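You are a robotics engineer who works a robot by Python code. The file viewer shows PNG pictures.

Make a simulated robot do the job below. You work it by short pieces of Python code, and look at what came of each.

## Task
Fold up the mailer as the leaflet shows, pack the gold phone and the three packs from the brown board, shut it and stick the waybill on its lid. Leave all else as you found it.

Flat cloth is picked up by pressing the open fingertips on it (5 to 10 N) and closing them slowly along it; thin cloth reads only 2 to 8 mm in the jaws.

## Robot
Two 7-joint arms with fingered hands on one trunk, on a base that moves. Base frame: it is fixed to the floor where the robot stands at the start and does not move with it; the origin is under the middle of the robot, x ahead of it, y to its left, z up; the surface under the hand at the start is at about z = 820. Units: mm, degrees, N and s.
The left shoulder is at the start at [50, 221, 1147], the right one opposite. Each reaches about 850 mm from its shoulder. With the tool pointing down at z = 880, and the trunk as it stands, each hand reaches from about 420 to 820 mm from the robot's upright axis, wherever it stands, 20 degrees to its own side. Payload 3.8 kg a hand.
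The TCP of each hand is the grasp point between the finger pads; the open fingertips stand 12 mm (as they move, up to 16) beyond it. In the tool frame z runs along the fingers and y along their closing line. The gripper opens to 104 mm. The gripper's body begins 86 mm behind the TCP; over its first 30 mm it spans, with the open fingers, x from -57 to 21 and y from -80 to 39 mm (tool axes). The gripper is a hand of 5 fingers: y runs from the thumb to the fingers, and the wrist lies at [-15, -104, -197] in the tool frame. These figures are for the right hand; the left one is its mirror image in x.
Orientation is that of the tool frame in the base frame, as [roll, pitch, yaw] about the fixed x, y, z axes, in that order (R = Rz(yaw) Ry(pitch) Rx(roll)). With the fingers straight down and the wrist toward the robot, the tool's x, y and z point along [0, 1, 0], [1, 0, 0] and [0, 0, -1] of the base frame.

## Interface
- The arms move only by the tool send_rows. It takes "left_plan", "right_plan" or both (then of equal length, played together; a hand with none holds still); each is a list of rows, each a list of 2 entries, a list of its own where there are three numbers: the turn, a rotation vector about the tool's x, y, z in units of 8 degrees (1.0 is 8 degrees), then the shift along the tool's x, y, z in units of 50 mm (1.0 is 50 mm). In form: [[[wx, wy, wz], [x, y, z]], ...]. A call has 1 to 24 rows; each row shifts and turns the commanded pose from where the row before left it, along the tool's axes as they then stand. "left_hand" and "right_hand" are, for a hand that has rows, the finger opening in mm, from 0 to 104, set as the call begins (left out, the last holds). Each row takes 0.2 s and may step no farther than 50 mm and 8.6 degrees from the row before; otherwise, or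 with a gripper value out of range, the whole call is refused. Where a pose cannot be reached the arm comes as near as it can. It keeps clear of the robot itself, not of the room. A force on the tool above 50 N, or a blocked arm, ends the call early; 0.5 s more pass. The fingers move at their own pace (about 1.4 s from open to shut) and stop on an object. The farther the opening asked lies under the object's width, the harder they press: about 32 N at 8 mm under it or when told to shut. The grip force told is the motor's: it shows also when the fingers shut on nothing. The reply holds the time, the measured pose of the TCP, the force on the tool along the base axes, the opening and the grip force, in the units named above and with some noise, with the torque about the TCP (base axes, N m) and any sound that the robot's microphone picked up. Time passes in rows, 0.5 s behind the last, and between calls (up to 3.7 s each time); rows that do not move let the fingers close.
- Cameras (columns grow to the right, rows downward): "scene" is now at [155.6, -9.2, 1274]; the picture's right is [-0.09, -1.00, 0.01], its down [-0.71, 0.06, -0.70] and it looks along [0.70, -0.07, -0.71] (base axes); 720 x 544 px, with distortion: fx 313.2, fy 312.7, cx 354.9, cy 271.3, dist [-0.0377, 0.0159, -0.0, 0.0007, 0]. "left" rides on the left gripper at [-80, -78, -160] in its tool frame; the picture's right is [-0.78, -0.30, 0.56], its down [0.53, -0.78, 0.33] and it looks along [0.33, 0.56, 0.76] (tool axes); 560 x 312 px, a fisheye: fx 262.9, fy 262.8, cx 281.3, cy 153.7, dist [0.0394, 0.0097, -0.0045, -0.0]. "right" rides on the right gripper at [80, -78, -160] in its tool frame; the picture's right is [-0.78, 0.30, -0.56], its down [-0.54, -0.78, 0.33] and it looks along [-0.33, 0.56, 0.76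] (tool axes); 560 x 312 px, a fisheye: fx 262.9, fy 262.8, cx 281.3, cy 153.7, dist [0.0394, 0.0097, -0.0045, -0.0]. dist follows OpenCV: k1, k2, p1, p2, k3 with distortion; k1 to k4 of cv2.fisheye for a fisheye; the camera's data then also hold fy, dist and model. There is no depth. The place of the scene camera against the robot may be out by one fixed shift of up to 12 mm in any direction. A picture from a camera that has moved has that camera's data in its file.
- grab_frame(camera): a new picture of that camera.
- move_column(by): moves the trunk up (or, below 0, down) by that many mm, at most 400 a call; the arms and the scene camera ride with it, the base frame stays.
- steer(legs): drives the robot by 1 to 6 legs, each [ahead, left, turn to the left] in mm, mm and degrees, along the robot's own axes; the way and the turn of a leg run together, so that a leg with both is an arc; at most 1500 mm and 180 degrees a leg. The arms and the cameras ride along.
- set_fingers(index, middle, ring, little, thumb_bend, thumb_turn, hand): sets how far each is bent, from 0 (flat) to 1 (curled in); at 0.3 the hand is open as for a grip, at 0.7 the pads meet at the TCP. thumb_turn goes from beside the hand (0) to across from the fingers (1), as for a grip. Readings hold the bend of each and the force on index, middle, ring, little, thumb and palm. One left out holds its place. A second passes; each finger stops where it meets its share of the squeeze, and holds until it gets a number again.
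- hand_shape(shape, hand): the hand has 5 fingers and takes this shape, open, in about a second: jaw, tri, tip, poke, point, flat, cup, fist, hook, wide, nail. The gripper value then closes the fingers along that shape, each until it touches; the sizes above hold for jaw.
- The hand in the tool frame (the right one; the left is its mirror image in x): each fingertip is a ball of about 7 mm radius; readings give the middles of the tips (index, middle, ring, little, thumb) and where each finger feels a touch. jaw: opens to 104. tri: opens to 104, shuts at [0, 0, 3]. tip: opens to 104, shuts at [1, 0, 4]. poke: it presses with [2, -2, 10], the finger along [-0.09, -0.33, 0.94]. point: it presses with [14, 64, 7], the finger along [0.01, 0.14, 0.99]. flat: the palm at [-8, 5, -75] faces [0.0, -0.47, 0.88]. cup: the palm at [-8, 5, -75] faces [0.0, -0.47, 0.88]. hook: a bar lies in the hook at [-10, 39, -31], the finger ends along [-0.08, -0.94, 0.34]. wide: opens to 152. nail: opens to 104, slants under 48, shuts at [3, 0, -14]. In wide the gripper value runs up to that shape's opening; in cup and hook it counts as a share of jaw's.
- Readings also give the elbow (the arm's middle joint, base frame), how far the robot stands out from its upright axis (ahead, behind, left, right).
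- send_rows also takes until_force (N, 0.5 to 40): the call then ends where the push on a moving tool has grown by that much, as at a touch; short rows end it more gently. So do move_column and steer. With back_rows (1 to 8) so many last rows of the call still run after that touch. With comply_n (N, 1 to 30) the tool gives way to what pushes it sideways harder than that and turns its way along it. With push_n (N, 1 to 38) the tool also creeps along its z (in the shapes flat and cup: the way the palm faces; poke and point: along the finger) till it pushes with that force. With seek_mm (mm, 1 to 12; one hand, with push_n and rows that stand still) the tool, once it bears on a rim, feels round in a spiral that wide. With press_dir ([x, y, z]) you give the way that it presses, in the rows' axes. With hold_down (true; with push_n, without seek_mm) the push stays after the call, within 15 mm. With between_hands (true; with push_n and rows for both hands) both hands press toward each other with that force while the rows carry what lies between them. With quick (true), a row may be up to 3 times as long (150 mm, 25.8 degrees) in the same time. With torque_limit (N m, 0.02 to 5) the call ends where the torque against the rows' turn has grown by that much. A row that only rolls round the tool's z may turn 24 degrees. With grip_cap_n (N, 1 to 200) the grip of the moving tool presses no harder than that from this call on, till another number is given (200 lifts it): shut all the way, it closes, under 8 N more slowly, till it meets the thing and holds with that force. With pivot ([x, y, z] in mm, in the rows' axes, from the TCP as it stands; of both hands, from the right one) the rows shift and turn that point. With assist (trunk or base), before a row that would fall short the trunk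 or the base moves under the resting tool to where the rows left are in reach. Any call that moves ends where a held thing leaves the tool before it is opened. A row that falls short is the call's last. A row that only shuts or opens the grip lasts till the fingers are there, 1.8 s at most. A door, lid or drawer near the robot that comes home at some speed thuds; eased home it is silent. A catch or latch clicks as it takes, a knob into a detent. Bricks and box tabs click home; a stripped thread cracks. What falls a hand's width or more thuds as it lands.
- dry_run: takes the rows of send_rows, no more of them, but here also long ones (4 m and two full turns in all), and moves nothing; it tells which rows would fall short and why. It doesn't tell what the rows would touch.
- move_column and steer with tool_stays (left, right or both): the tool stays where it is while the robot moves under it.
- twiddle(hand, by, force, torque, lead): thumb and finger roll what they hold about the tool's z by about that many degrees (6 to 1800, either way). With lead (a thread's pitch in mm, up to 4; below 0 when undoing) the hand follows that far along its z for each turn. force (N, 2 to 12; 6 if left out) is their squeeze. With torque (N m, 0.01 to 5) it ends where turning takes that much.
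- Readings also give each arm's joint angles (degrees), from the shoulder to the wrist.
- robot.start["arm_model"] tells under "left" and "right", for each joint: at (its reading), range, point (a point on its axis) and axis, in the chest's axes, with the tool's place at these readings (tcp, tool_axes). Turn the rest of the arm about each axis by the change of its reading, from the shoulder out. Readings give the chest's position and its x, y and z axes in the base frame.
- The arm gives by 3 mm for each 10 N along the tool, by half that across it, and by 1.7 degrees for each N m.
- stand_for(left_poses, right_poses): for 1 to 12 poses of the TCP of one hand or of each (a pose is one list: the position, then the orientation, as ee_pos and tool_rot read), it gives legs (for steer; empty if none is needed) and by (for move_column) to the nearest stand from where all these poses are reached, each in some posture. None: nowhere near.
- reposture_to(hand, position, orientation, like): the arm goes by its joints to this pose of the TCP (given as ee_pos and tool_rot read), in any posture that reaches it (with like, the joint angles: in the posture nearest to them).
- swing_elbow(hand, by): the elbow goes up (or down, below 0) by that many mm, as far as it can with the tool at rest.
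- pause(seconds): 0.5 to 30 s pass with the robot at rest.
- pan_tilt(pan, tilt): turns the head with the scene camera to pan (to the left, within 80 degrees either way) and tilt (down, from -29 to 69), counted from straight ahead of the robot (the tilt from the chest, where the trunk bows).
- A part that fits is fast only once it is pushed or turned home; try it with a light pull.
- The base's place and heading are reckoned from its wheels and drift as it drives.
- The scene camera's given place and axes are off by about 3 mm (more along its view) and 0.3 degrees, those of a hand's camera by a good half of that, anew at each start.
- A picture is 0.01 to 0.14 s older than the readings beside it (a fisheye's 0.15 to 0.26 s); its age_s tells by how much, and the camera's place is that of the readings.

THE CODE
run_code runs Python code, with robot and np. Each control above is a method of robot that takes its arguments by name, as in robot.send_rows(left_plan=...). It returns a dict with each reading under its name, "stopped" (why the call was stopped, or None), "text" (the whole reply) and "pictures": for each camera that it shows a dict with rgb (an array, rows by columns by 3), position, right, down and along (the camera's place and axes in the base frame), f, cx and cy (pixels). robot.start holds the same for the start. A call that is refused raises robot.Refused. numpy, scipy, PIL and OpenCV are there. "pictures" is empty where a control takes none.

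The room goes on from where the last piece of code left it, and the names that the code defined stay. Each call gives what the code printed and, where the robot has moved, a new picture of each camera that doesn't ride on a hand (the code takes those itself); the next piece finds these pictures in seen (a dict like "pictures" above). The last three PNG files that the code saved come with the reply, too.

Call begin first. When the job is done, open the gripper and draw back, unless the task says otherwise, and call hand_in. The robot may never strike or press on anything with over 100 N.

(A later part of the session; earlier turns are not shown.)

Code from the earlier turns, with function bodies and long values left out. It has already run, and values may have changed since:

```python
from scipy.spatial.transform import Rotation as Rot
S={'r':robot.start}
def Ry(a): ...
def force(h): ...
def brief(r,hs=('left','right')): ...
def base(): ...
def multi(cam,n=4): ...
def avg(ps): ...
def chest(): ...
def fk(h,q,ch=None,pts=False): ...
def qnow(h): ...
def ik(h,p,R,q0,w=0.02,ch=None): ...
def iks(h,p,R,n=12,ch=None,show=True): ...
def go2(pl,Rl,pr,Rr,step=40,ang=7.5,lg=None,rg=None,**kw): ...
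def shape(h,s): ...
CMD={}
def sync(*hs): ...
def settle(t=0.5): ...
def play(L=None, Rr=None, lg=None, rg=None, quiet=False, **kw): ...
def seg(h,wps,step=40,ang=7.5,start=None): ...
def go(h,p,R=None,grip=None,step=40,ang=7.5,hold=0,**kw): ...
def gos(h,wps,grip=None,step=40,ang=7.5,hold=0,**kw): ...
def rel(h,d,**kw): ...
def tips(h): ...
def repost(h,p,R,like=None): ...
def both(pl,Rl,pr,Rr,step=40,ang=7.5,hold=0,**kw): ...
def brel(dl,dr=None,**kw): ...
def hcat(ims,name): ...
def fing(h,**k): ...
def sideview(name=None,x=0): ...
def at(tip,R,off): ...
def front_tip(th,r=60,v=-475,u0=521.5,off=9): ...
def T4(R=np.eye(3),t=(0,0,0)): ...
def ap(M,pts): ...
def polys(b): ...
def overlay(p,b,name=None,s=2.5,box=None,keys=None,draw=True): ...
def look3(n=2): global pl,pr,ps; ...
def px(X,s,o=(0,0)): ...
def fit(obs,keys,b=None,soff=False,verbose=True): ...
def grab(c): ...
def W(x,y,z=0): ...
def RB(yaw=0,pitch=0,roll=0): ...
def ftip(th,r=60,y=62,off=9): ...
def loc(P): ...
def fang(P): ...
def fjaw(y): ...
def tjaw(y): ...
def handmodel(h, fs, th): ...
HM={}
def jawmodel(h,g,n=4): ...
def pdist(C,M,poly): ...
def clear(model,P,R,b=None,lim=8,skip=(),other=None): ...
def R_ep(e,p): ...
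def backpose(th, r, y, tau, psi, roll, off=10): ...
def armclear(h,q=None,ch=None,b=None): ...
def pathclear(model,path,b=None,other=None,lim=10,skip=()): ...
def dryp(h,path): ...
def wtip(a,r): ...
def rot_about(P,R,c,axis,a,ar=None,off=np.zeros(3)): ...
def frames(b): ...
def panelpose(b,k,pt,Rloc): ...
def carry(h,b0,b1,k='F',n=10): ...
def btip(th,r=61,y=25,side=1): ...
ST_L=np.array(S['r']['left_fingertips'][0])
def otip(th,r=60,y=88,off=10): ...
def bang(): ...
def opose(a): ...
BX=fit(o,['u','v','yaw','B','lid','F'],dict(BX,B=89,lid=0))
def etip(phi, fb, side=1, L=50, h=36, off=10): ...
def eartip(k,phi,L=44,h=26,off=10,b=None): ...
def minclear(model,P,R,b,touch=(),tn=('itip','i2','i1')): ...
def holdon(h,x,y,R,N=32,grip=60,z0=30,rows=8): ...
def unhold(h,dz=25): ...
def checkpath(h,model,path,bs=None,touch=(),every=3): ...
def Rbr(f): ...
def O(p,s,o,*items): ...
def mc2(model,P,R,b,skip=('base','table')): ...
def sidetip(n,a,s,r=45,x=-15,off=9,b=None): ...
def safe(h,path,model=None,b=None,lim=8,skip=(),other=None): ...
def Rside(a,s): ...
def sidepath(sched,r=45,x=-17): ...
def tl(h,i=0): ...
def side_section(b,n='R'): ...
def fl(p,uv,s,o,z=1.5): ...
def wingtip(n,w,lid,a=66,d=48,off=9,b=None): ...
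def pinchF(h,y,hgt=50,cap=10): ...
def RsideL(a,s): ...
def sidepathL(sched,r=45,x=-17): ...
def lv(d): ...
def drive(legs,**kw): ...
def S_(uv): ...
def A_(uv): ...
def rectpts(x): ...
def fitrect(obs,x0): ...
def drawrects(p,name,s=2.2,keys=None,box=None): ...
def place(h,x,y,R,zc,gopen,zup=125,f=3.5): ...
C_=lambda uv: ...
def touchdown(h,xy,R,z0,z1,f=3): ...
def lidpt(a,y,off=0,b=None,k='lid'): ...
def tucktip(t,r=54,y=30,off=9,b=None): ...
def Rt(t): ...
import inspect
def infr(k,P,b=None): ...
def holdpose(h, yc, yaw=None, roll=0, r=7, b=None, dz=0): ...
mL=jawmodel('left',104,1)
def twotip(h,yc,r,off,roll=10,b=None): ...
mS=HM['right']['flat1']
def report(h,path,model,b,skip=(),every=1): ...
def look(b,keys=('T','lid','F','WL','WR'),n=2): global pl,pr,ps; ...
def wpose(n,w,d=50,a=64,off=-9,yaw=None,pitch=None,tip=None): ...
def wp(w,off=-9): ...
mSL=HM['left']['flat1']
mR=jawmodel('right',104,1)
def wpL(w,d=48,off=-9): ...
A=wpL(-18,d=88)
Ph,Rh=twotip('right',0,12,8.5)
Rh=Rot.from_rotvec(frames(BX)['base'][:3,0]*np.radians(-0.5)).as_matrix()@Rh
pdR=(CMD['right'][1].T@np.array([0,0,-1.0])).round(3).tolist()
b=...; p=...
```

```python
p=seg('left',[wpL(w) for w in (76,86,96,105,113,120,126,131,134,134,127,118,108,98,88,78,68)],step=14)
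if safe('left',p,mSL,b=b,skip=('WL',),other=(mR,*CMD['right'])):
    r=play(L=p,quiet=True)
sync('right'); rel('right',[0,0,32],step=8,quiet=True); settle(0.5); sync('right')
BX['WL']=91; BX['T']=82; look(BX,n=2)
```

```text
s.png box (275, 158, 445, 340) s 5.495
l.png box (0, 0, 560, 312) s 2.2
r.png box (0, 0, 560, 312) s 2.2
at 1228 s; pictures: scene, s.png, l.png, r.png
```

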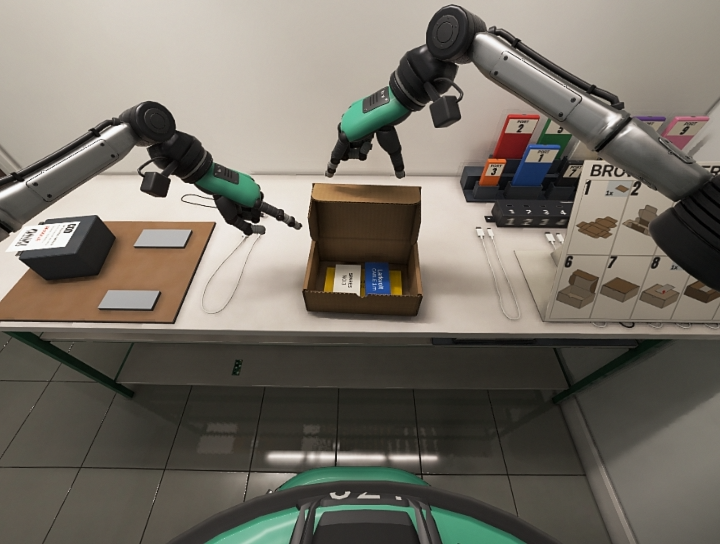

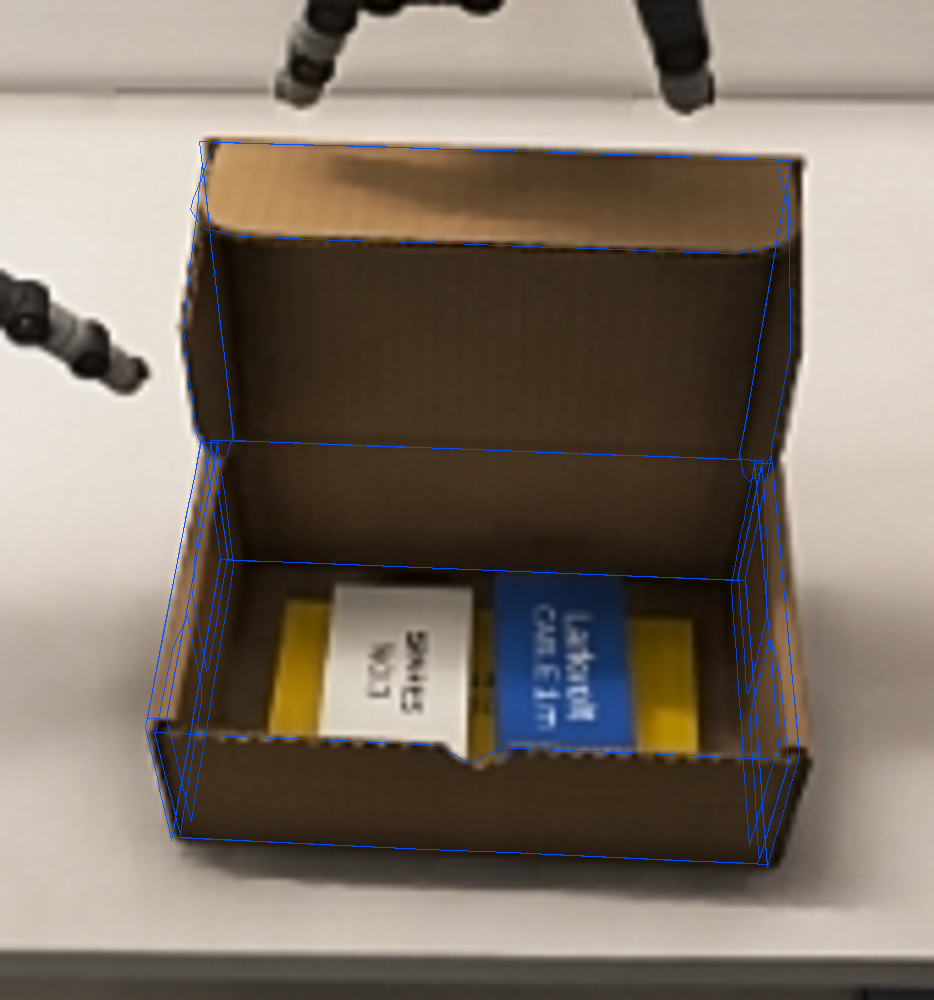

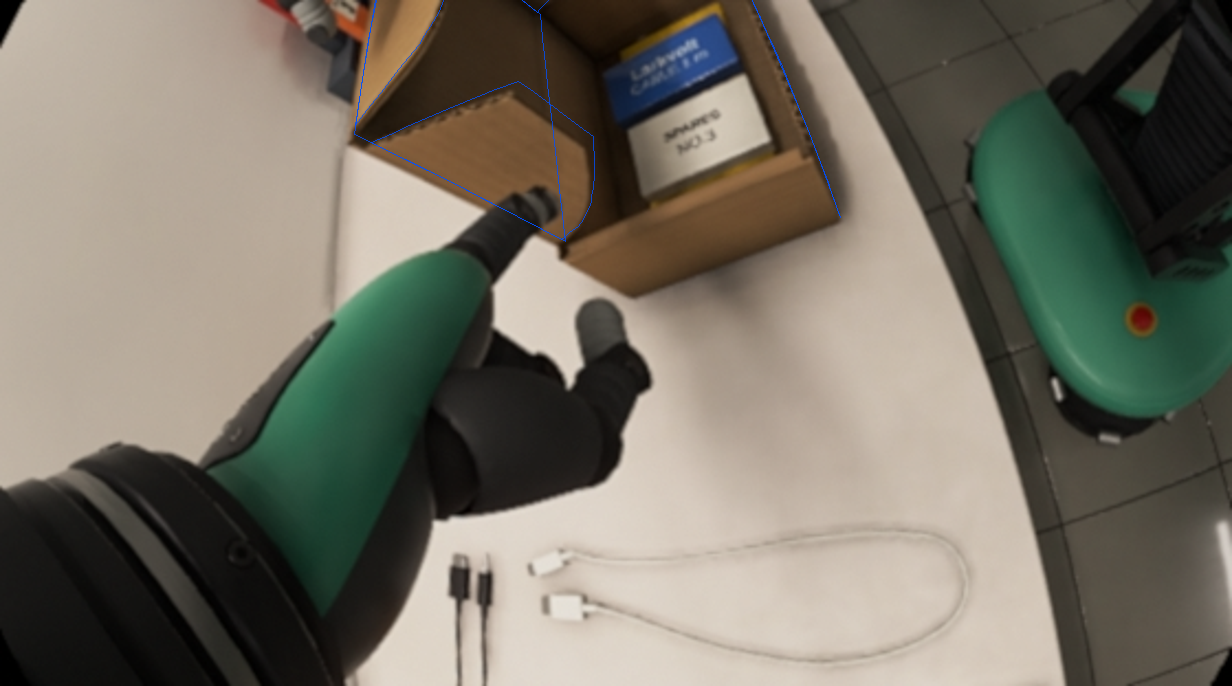

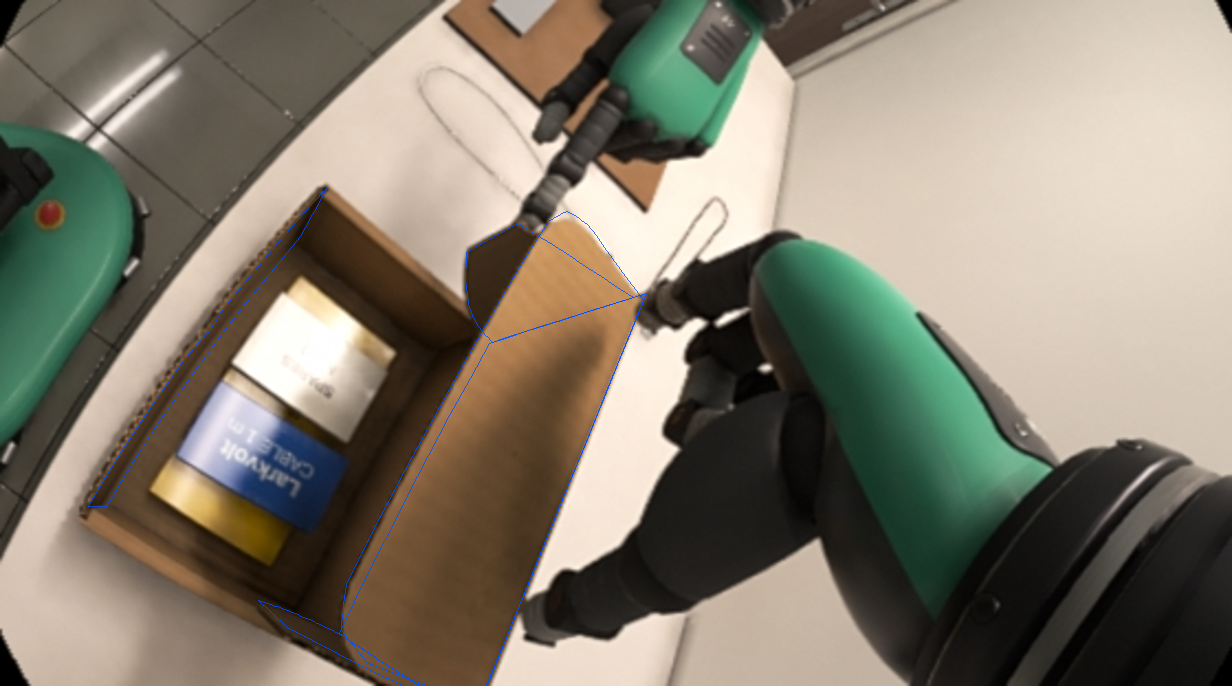

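```python
BX['v']=-549
def lidpush(l,off=8.5,a=None,yc=0,roll=6,b=None):
    b=dict(b or BX); b['lid']=l
    a=(118-7*np.radians(l+4)) if a is None else a
    ti,tt=TI,TT; R=RB(90,0,0)@Ry(-roll)
    d=R@(ti-tt); d/=np.linalg.norm(d); want=frames(b)['base'][:3,1]
    ax=np.cross(d,want); R=Rot.from_rotvec(ax/np.linalg.norm(ax)*np.arcsin(np.linalg.norm(ax))).as_matrix()@R
    return at(ap(frames(b)['lid'],[(a,yc,-off)])[0],R,(ti+tt)/2),b
TI,TT=tl('right',0),tl('right',4); print(TI,TT)
q=qnow('right')
for l in(-10,10,30,52,68,90):
    (P,R),bb=lidpush(l); q,e,m=ik('right',P,R,q); print(l,P.round(0),round(e,1),round(m),armclear('right',q),clear(mR,P,R,bb,lim=12))
def flappush(l,t,r=36,y=0,off=8.5,yaw=-30,pitch=8,b=None):
    b=dict(b or BX); b['lid']=l
    tip,bb=tucktip(t,r,y,off,b); return at(tip,RB(yaw,pitch),ST_L),bb
for yaw,pitch in((-20,0),(-35,0),(-35,10),(-50,5)):
    out=[]; q=qnow('left')
    for l,t in((52,60),(52,107),(68,107),(68,70)):
        (P,R),bb=flappush(l,t,yaw=yaw,pitch=pitch); q,e,m=ik('left',P,R,q)
        o=clear(mSL,P,R,bb,lim=25,skip=('T',),other=(mR,*lidpush(l)[0]))
        out.append((P.round(0).tolist(),round(e),round(m),o))
    print(yaw,pitch,out)
```

```text
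[-0.7 59.   2.2] [ -0.1 -59.3   0.3]
-10 [ 693. -552. 1010.] 0.0 42 {'leaflet': 186, 'table': 278, 'elbow': [406.0, -833.0, 1169.0]} {'lid': ('itip', -8), 'T': ('t1', -6)}
10 [ 652. -551. 1010.] 0.0 46 {'leaflet': 188, 'table': 273, 'elbow': [393.0, -868.0, 1160.0]} {'lid': ('i2', -8), 'T': ('i1', -4)}
30 [ 614. -549.  997.] 0.0 49 {'leaflet': 193, 'table': 266, 'elbow': [379.0, -892.0, 1149.0]} {'lid': ('itip', -8), 'T': ('i2', -1)}
52 [ 582. -548.  969.] 0.0 49 {'leaflet': 197, 'table': 255, 'elbow': [363.0, -907.0, 1131.0]} {'lid': ('itip', -6), 'T': ('i2', 4)}
68 [ 566. -548.  942.] 0.0 46 {'leaflet': 197, 'table': 244, 'elbow': [352.0, -912.0, 1115.0]} {'lid': ('itip', -5), 'T': ('itip', 7)}
90 [ 558. -547.  902.] 0.0 47 {'leaflet': 192, 'table': 227, 'elbow': [340.0, -909.0, 1092.0]} {'lid': ('ttip', -2), 'T': ('itip', 10)}
-20 0 [([441.0, -499.0, 940.0], 0, 5, {}), ([457.0, -500.0, 916.0], 0, 10, {}), ([448.0, -499.0, 880.0], 0, 12, {'F': ('itip', 3)}), ([429.0, -498.0, 894.0], 0, 8, {'F': ('itip', 17)})]
-35 0 [([456.0, -478.0, 940.0], 0, 8, {}), ([472.0, -479.0, 916.0], 0, 13, {}), ([464.0, -479.0, 880.0], 0, 15, {'F': ('itip', 4), 'lid': ('i1', 23), 'other': ('l0', 'i1', 40)}), ([445.0, -478.0, 894.0], 0, 10, {'F': ('itip', 16)})]
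-35 10 [([461.0, -482.0, 924.0], 0, 7, {}), ([477.0, -483.0, 899.0], 0, 12, {}), ([468.0, -482.0, 863.0], 0, 15, {'F': ('itip', 5), 'FL': ('l0', 20), 'L': ('l0', 23), 'L2': ('l0', 21), 'L3': ('l0', 21)}), ([449.0, -482.0, 877.0], 0, 10, {'F': ('itip', 16)})]
-50 5 [([478.0, -465.0, 932.0], 0, 14, {}), ([494.0, -465.0, 907.0], 0, 19, {'lid': ('l0', 16), 'WL': ('l0', 11), 'other': ('l0', 'i1', 32)}), ([485.0, -465.0, 871.0], 0, 21, {'F': ('l0', 3), 'lid': ('l0', 7), 'FL': ('l1', 8), 'WL': ('l0', 11), 'L': ('l1', 8), 'L2': ('l1', 6), 'L3': ('l0', 6), 'other': ('l0', 'i1', 28)}), ([466.0, -464.0, 885.0], 0, 16, {'F': ('itip', 16)})]
at 1228 s; pictures: none, as the robot has not moved
```

```python
q=qnow('right')
for l in(-10,30,90):
    (P,R),bb=lidpush(l); q,e,m=ik('right',P+[45,0,0],R,q); print(l,round(e,1),round(m))
q=qnow('left')
for l,t in((52,60),(52,107),(68,107),(68,70)):
    (P,R),bb=flappush(l,t,yaw=-28,pitch=3); q,e,m=ik('left',P+[45,0,0],R,q); print(l,t,round(e),round(m))
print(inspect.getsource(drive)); print(base(), S['r']['stands out'] if 'stands out' in S['r'] else '')
sync()
p=seg('left',[(CMD['left'][0]+[-30,30,20],None)],step=30)
if safe('left',p,mSL): play(L=p,quiet=True)
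r=drive([[-45,0,0]],tool_stays='both'); print(base()); sync()
look(BX)
```

```text
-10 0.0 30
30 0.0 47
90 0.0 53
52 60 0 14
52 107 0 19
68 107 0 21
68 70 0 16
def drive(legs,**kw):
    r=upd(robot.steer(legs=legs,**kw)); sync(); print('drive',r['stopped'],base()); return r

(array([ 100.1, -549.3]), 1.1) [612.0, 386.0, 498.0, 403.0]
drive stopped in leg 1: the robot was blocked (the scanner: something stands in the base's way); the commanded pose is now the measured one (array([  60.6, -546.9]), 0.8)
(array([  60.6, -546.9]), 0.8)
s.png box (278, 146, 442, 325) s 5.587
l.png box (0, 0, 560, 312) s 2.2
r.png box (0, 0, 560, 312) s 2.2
at 1238 s; pictures: scene, s.png, l.png, r.png
```

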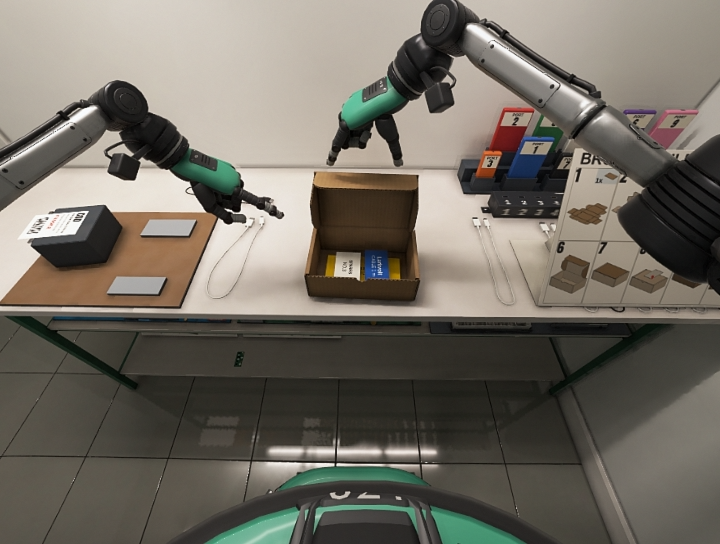

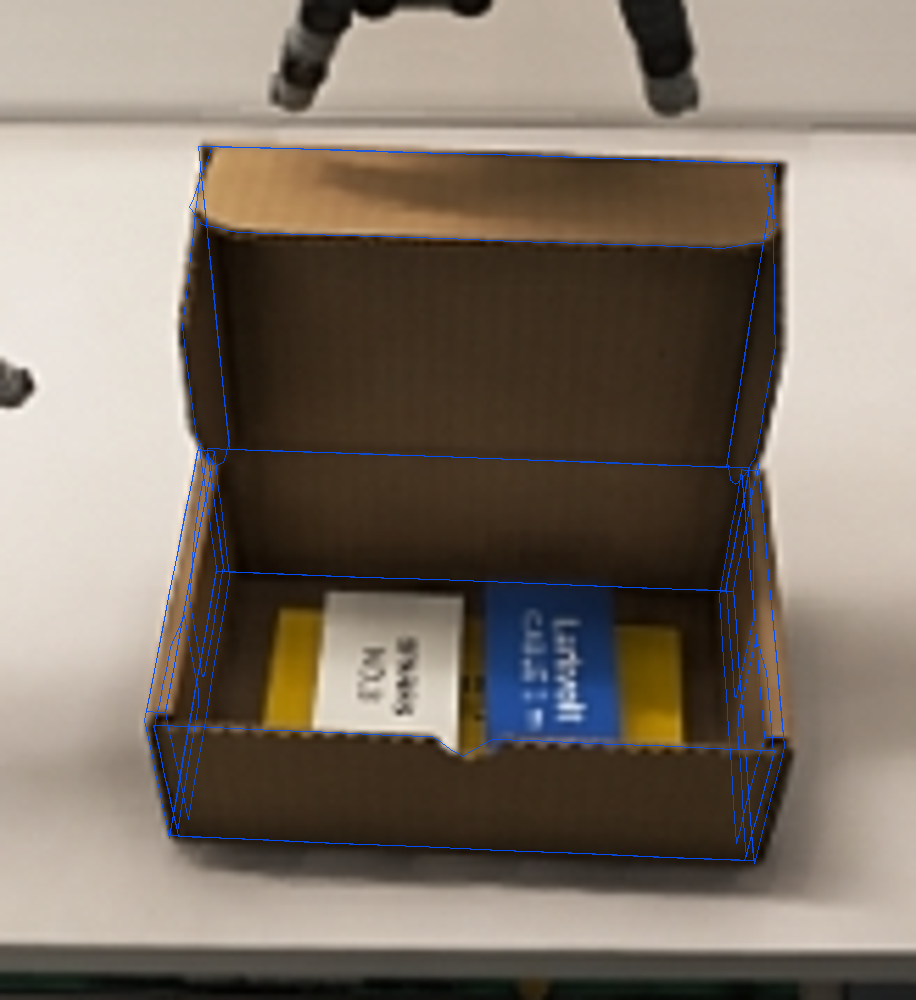

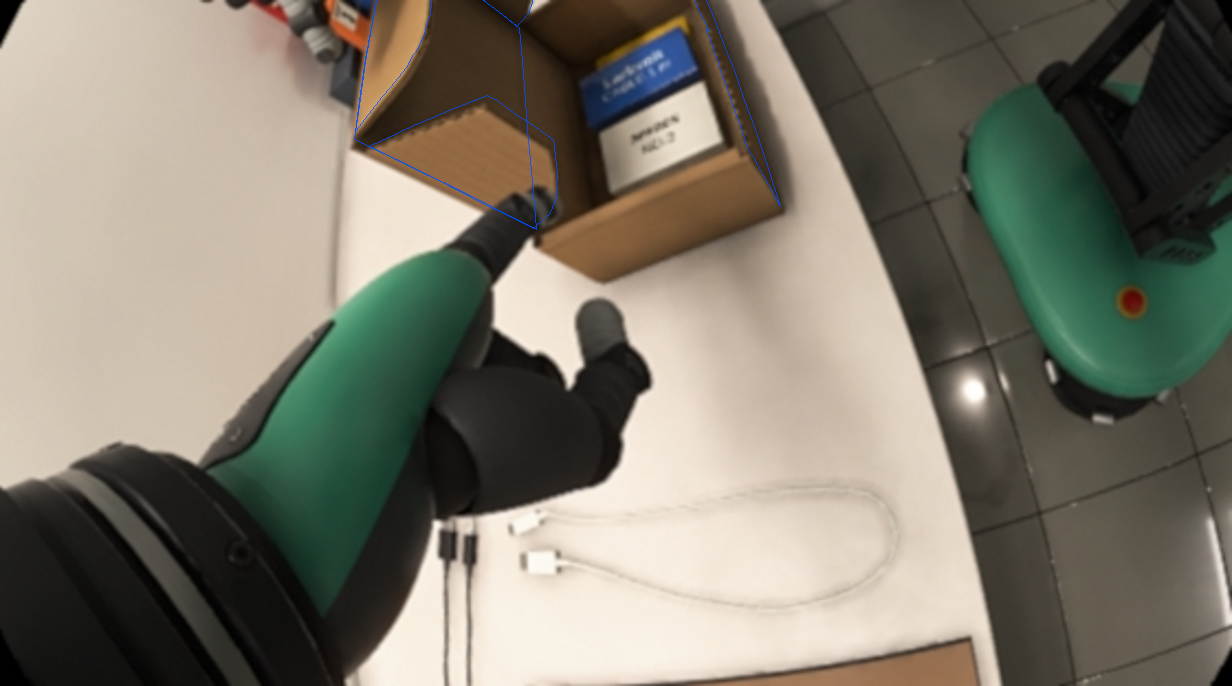

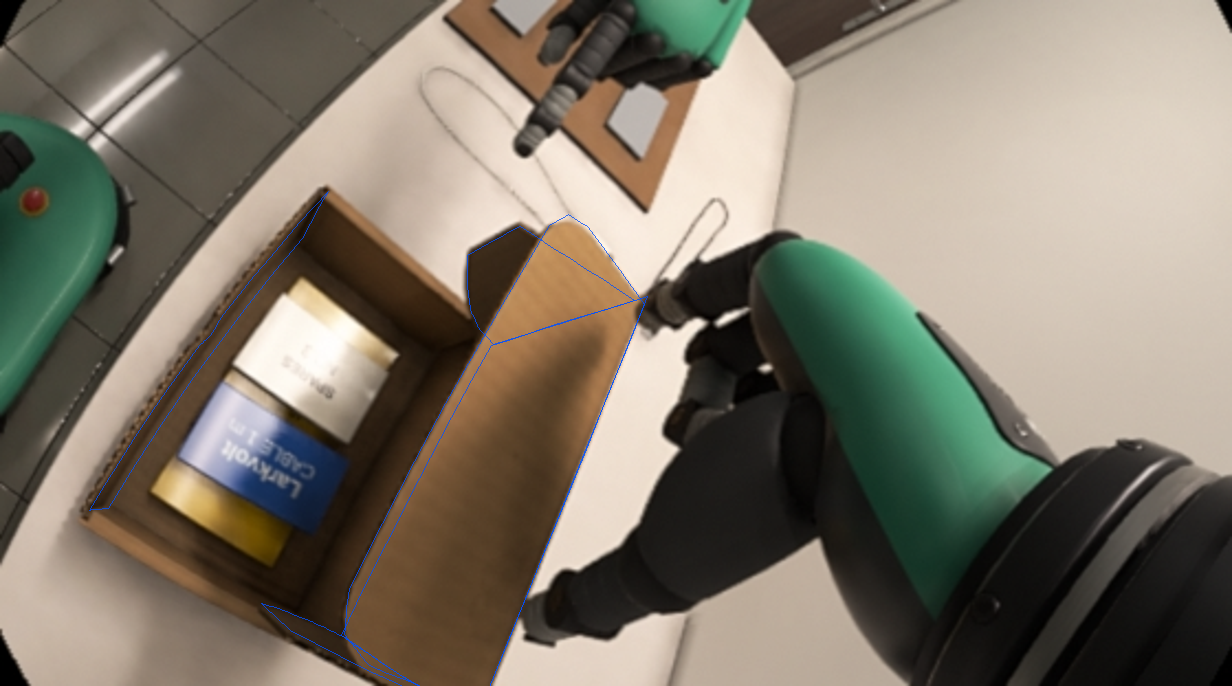

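```python
(Pf,Rf),_=flappush(52,55,yaw=-28,pitch=3,off=25)
p=seg('left',[((520,-340,965),RB(-45,0)),(Pf+[0,40,0],Rf)],step=30)
if safe('left',p,mSL): play(L=p,quiet=True)
(P0,R0),_=lidpush(-11)
p=seg('right',[(P0+[0,0,45],R0),(P0,R0)],step=15)
if safe('right',p): play(Rr=p,quiet=True)
print(infr('lid',tips('right'))[[0,4]].round(1))
p=seg('right',[lidpush(l)[0] for l in np.arange(-8,31,3.8)],step=12)
if safe('right',p): r=play(Rr=p+[p[-1]])
b=dict(BX); b['lid']=30; print(infr('lid',tips('right'),b)[[0,4]].round(1))
look(b)
```

```text
[[118.1  60.3 -23.3]
 [118.1 -58.  -23.5]]
t 1248.0 stopped: None
  right [ 614.6 -550.4  998.1] [179.    5.9 178.1] F [ 1.2 -0.4  0.4] M [-0.02 -0.04  0.04] gap 85.9 gf 0.0 ff [0.6, 0.0, 0.1, 0.1, 0.8, 0.0]
[[113.3  47.1  -7.2]
 [114.5 -57.6  -8.1]]
s.png box (278, 178, 443, 324) s 6.849
l.png box (0, 0, 560, 312) s 2.2
r.png box (0, 0, 560, 312) s 2.2
at 1251 s; pictures: scene, s.png, l.png, r.png
```

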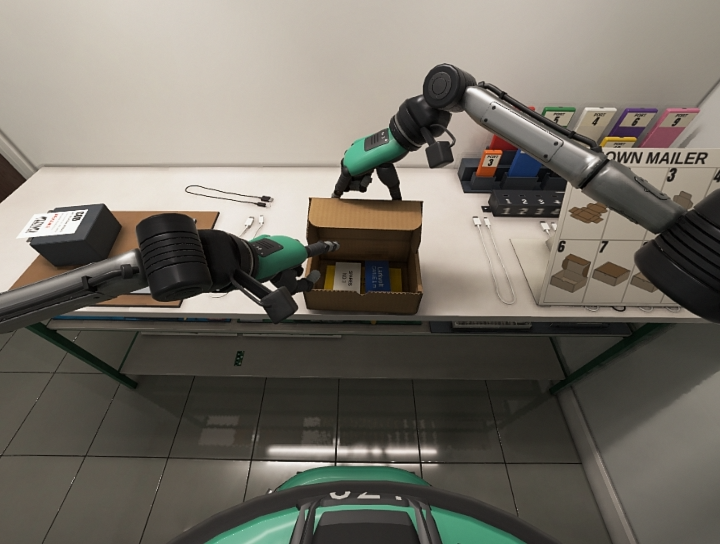

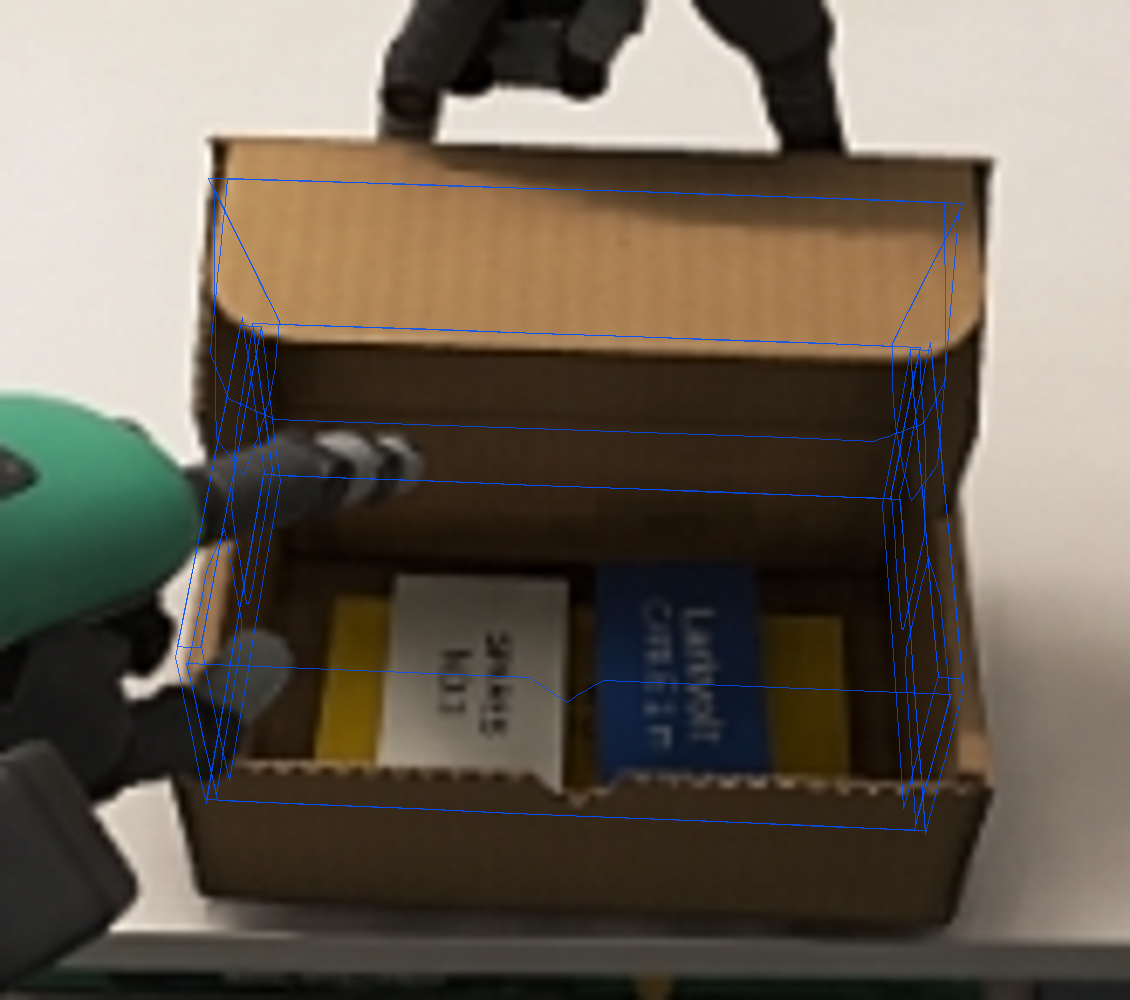

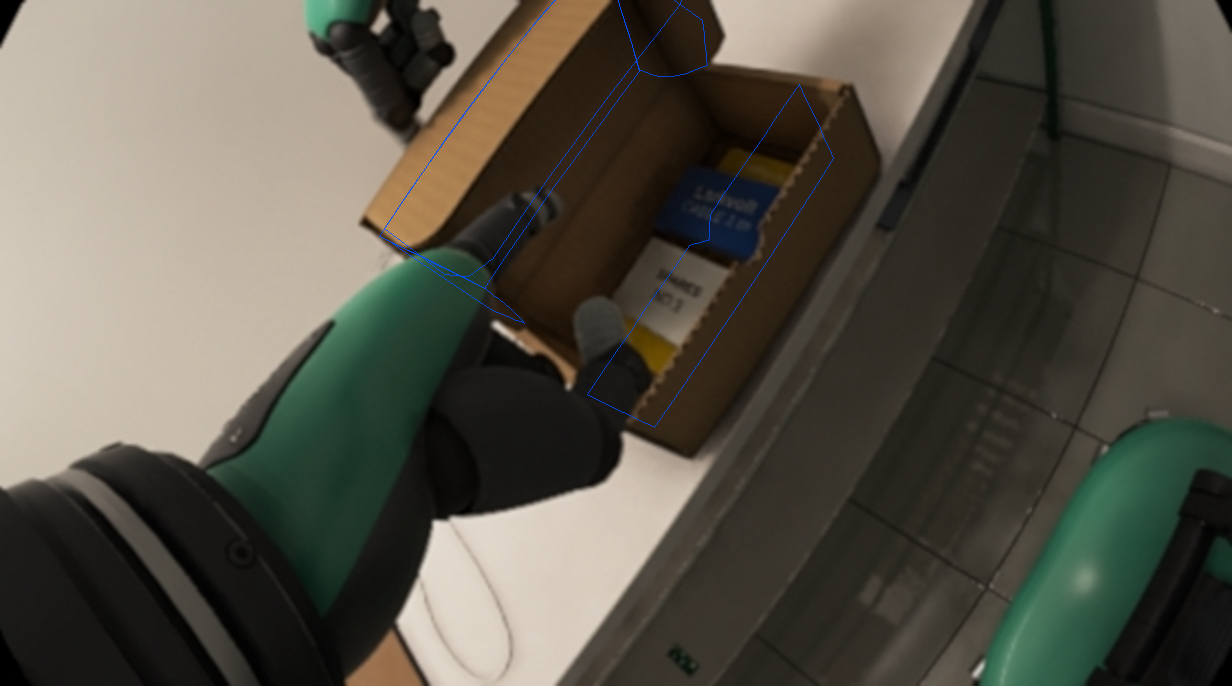

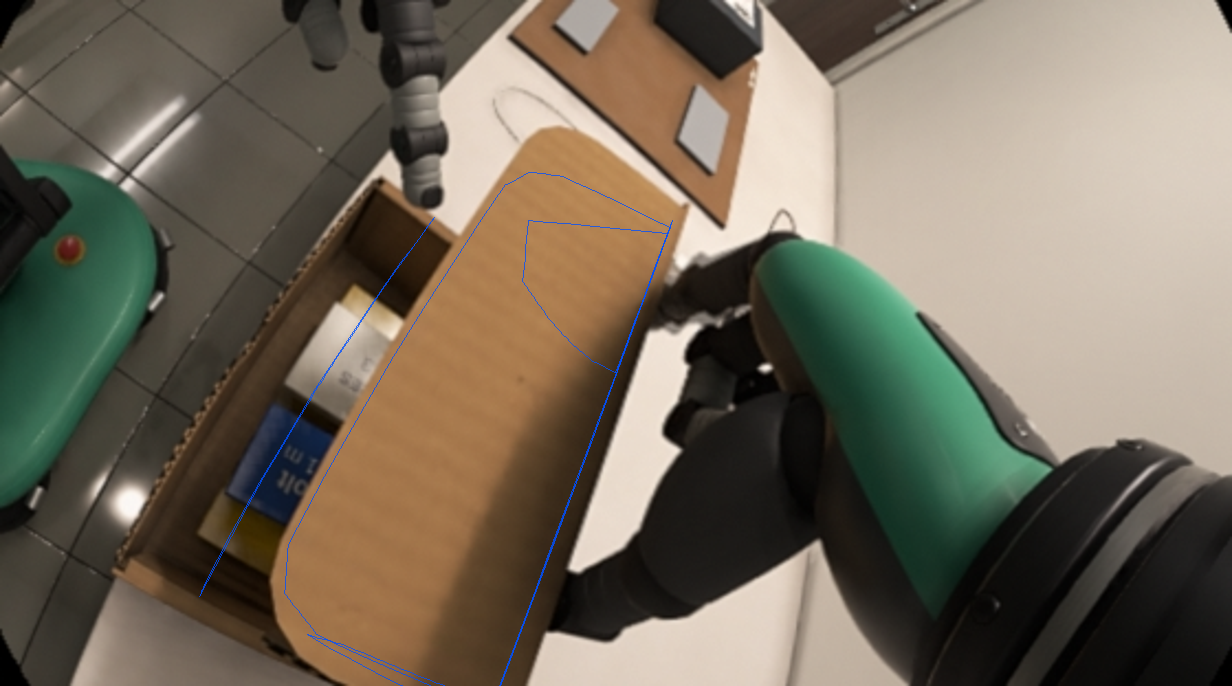

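```python
P,R=CMD['right']
r=gos('right',[(P+[45,0,10],R),(P+[50,0,65],R)],step=10,quiet=True)
r=play(Rr=[CMD['right']]*8,rg=0,grip_cap_n=20)
print(np.array(r['right_fingertips']).round(1))
b=dict(BX); b['u']=564; b['lid']=0; look(b)
```

```text
t 1261.1 stopped: None
  right [ 665.6 -548.2 1060.3] [179.    5.9 178.1] F [ 0.1 -0.2  0.9] M [ 0.03 -0.01 -0.02] gap 0.1 gf 20.0 ff [0.0, 0.0, 0.0, 0.1, 0.0, 0.0]
[[  2.1   1.8   4. ]
 [ -9.5  -1.8 -59.9]
 [-25.9  -5.3 -64.7]
 [-37.4  -5.  -71. ]
 [ -1.9  -5.4   1.8]]
s.png box (276, 161, 445, 340) s 5.587
l.png box (0, 0, 560, 312) s 2.2
r.png box (0, 0, 560, 312) s 2.2
at 1261 s; pictures: scene, s.png, l.png, r.png
```

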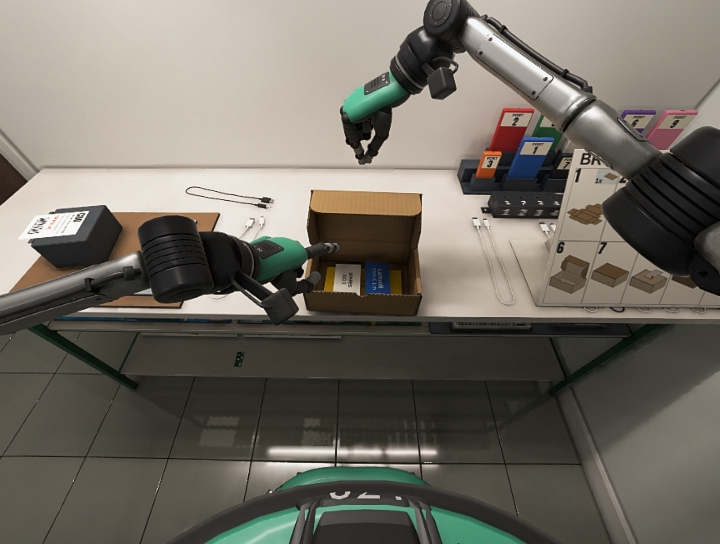

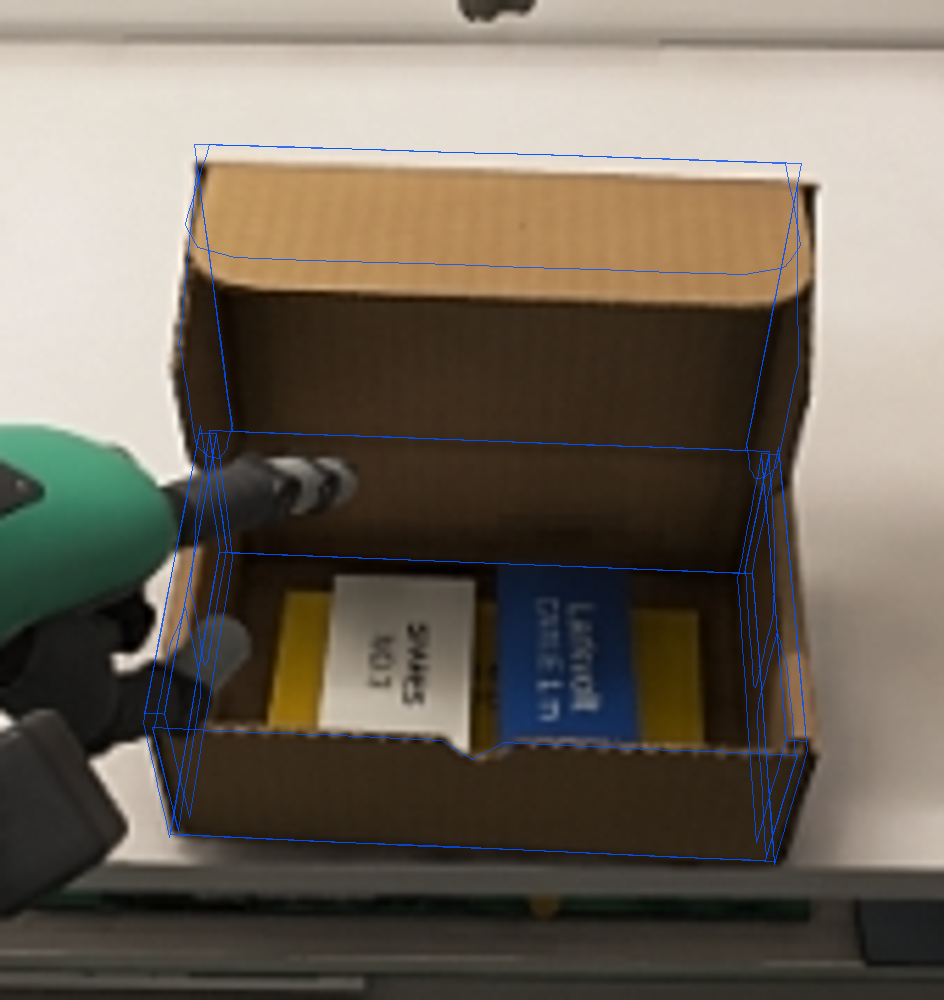

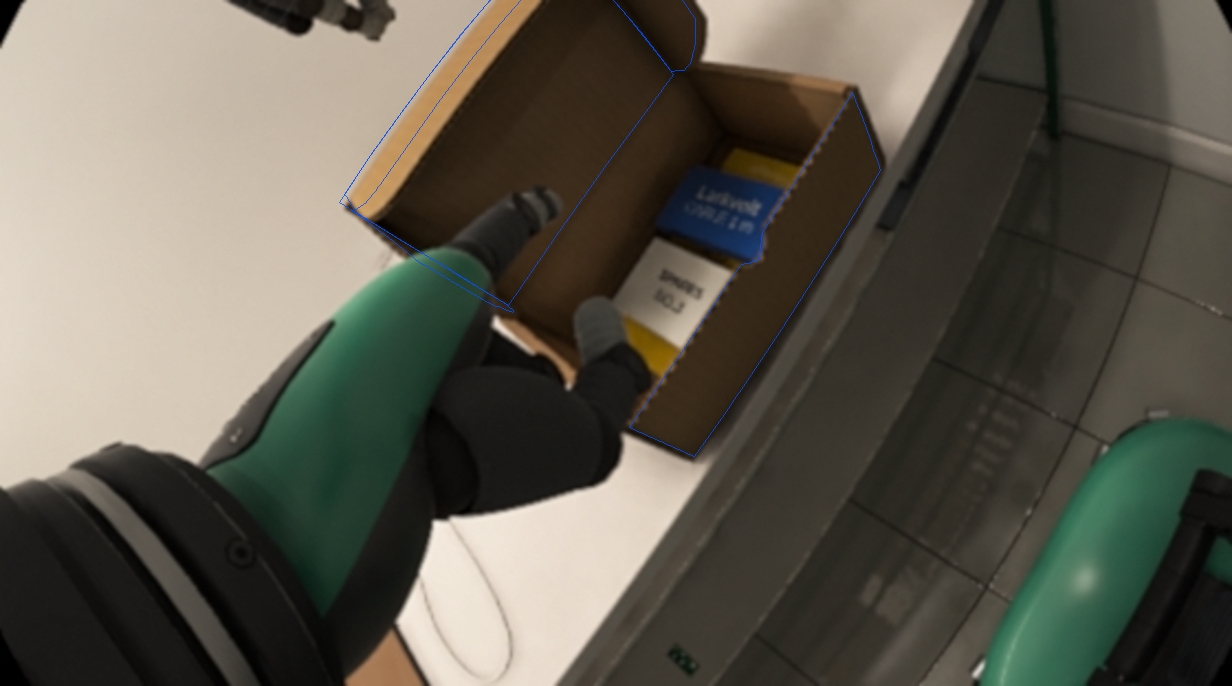

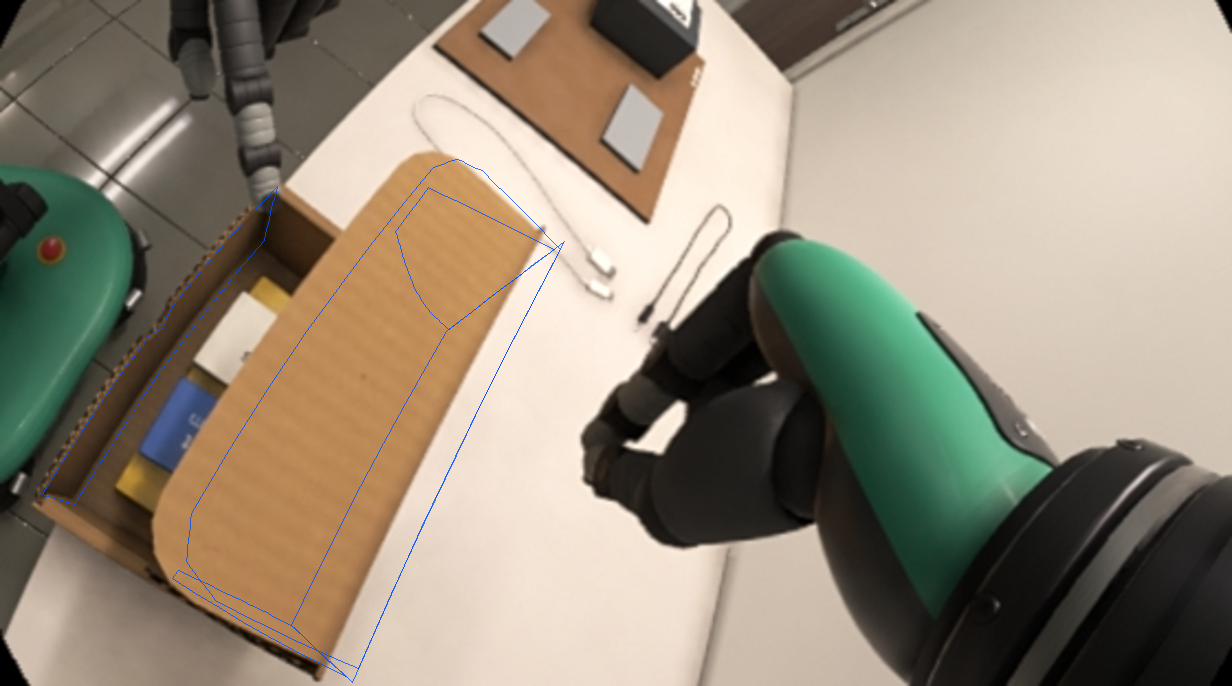

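```python
BX.update(u=564,lid=5,T=82)
def wallpush(du,yaw=-40,pitch=0,z=42,y=0,off=8.5,b=None):
    b=dict(b or BX); b['u']+=du
    return at(ap(frames(b)['F'],[(-z,y,-off)])[0],RB(yaw,pitch),ST_L),b
for yaw,pitch in((-30,0),(-40,0),(-50,0),(-40,-15),(-50,-15)):
    out=[]; q=qnow('left')
    for du in(-15,0,45):
        (P,R),bb=wallpush(du,yaw,pitch); q,e,m=ik('left',P,R,q)
        out.append((P.round(0).tolist(),round(e),round(m),clear(mSL,P,R,bb,lim=15)))
    print(yaw,pitch,out)
```

```text
-30 0 [([396.0, -485.0, 839.0], 0, 14, {'F': ('itip', -3)}), ([411.0, -485.0, 839.0], 0, 16, {'F': ('itip', -3)}), ([456.0, -485.0, 839.0], 0, 24, {'F': ('itip', -3)})]
-40 0 [([408.0, -472.0, 839.0], 0, 17, {'F': ('itip', -4)}), ([423.0, -472.0, 839.0], 0, 19, {'F': ('itip', -4)}), ([468.0, -472.0, 839.0], 0, 28, {'F': ('itip', -4)})]
-50 0 [([422.0, -463.0, 839.0], 0, 21, {'F': ('itip', -4), 'FL': ('l0', 8), 'L': ('l0', 11), 'L2': ('l0', 8), 'L3': ('l0', 8)}), ([437.0, -463.0, 839.0], 0, 24, {'F': ('itip', -4), 'FL': ('l0', 8), 'L': ('l0', 11), 'L2': ('l0', 8), 'L3': ('l0', 8)}), ([482.0, -463.0, 839.0], 0, 33, {'F': ('itip', -4), 'FL': ('l0', 8), 'L': ('l0', 11), 'L2': ('l0', 8), 'L3': ('l0', 8)})]
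-40 -15 [([406.0, -470.0, 865.0], 0, 20, {'F': ('itip', -2)}), ([421.0, -470.0, 865.0], 0, 23, {'F': ('itip', -2)}), ([466.0, -470.0, 865.0], 0, 32, {'F': ('itip', -2)})]
-50 -15 [([420.0, -460.0, 865.0], 0, 24, {'F': ('l0', -4), 'FL': ('l1', 8), 'L': ('l1', 11), 'L2': ('l0', 9), 'L3': ('l0', 9)}), ([435.0, -460.0, 865.0], 0, 27, {'F': ('l0', -4), 'FL': ('l1', 8), 'L': ('l1', 11), 'L2': ('l0', 9), 'L3': ('l0', 9)}), ([480.0, -460.0, 865.0], 0, 36, {'F': ('l0', -4), 'FL': ('l1', 8), 'L': ('l1', 11), 'L2': ('l0', 9), 'L3': ('l0', 9)})]
at 1261 s; pictures: none, as the robot has not moved
```

```python
(P0,R0),_=wallpush(-18,-32,-3)
p=seg('left',[(P0+[5,15,70],R0),(P0,R0)],step=20)
if safe('left',p,mSL):
    play(L=p,quiet=True); print(infr('F',tips('left')[0]).round(1))
    (P1,R1),b=wallpush(46,-32,-3)
    r=go('left',P1,R1,step=6,hold=1)
    print(r['left_fingertips'][0],infr('F',tips('left')[0],b).round(1))
    look(b)
```

```text
[-44.5   0.9 -28.3]
t 1266.1 stopped: None
  left [ 458.5 -480.3  845.2] [-176.9   -0.1   55.8] F [-1.5  0.6  0.6] M [ 0.05 -0.   -0.03] gap 54.7 gf 0.9 ff [1.1, 0.0, 0.0, 0.0, 0.0, 0.0]
[-9.9, 99.7, -29.3] [-46.8   0.9  -4.9]
s.png box (279, 149, 442, 320) s 5.848
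l.png box (0, 0, 560, 312) s 2.2
r.png box (0, 0, 560, 312) s 2.2
at 1266 s; pictures: scene, s.png, l.png, r.png
```

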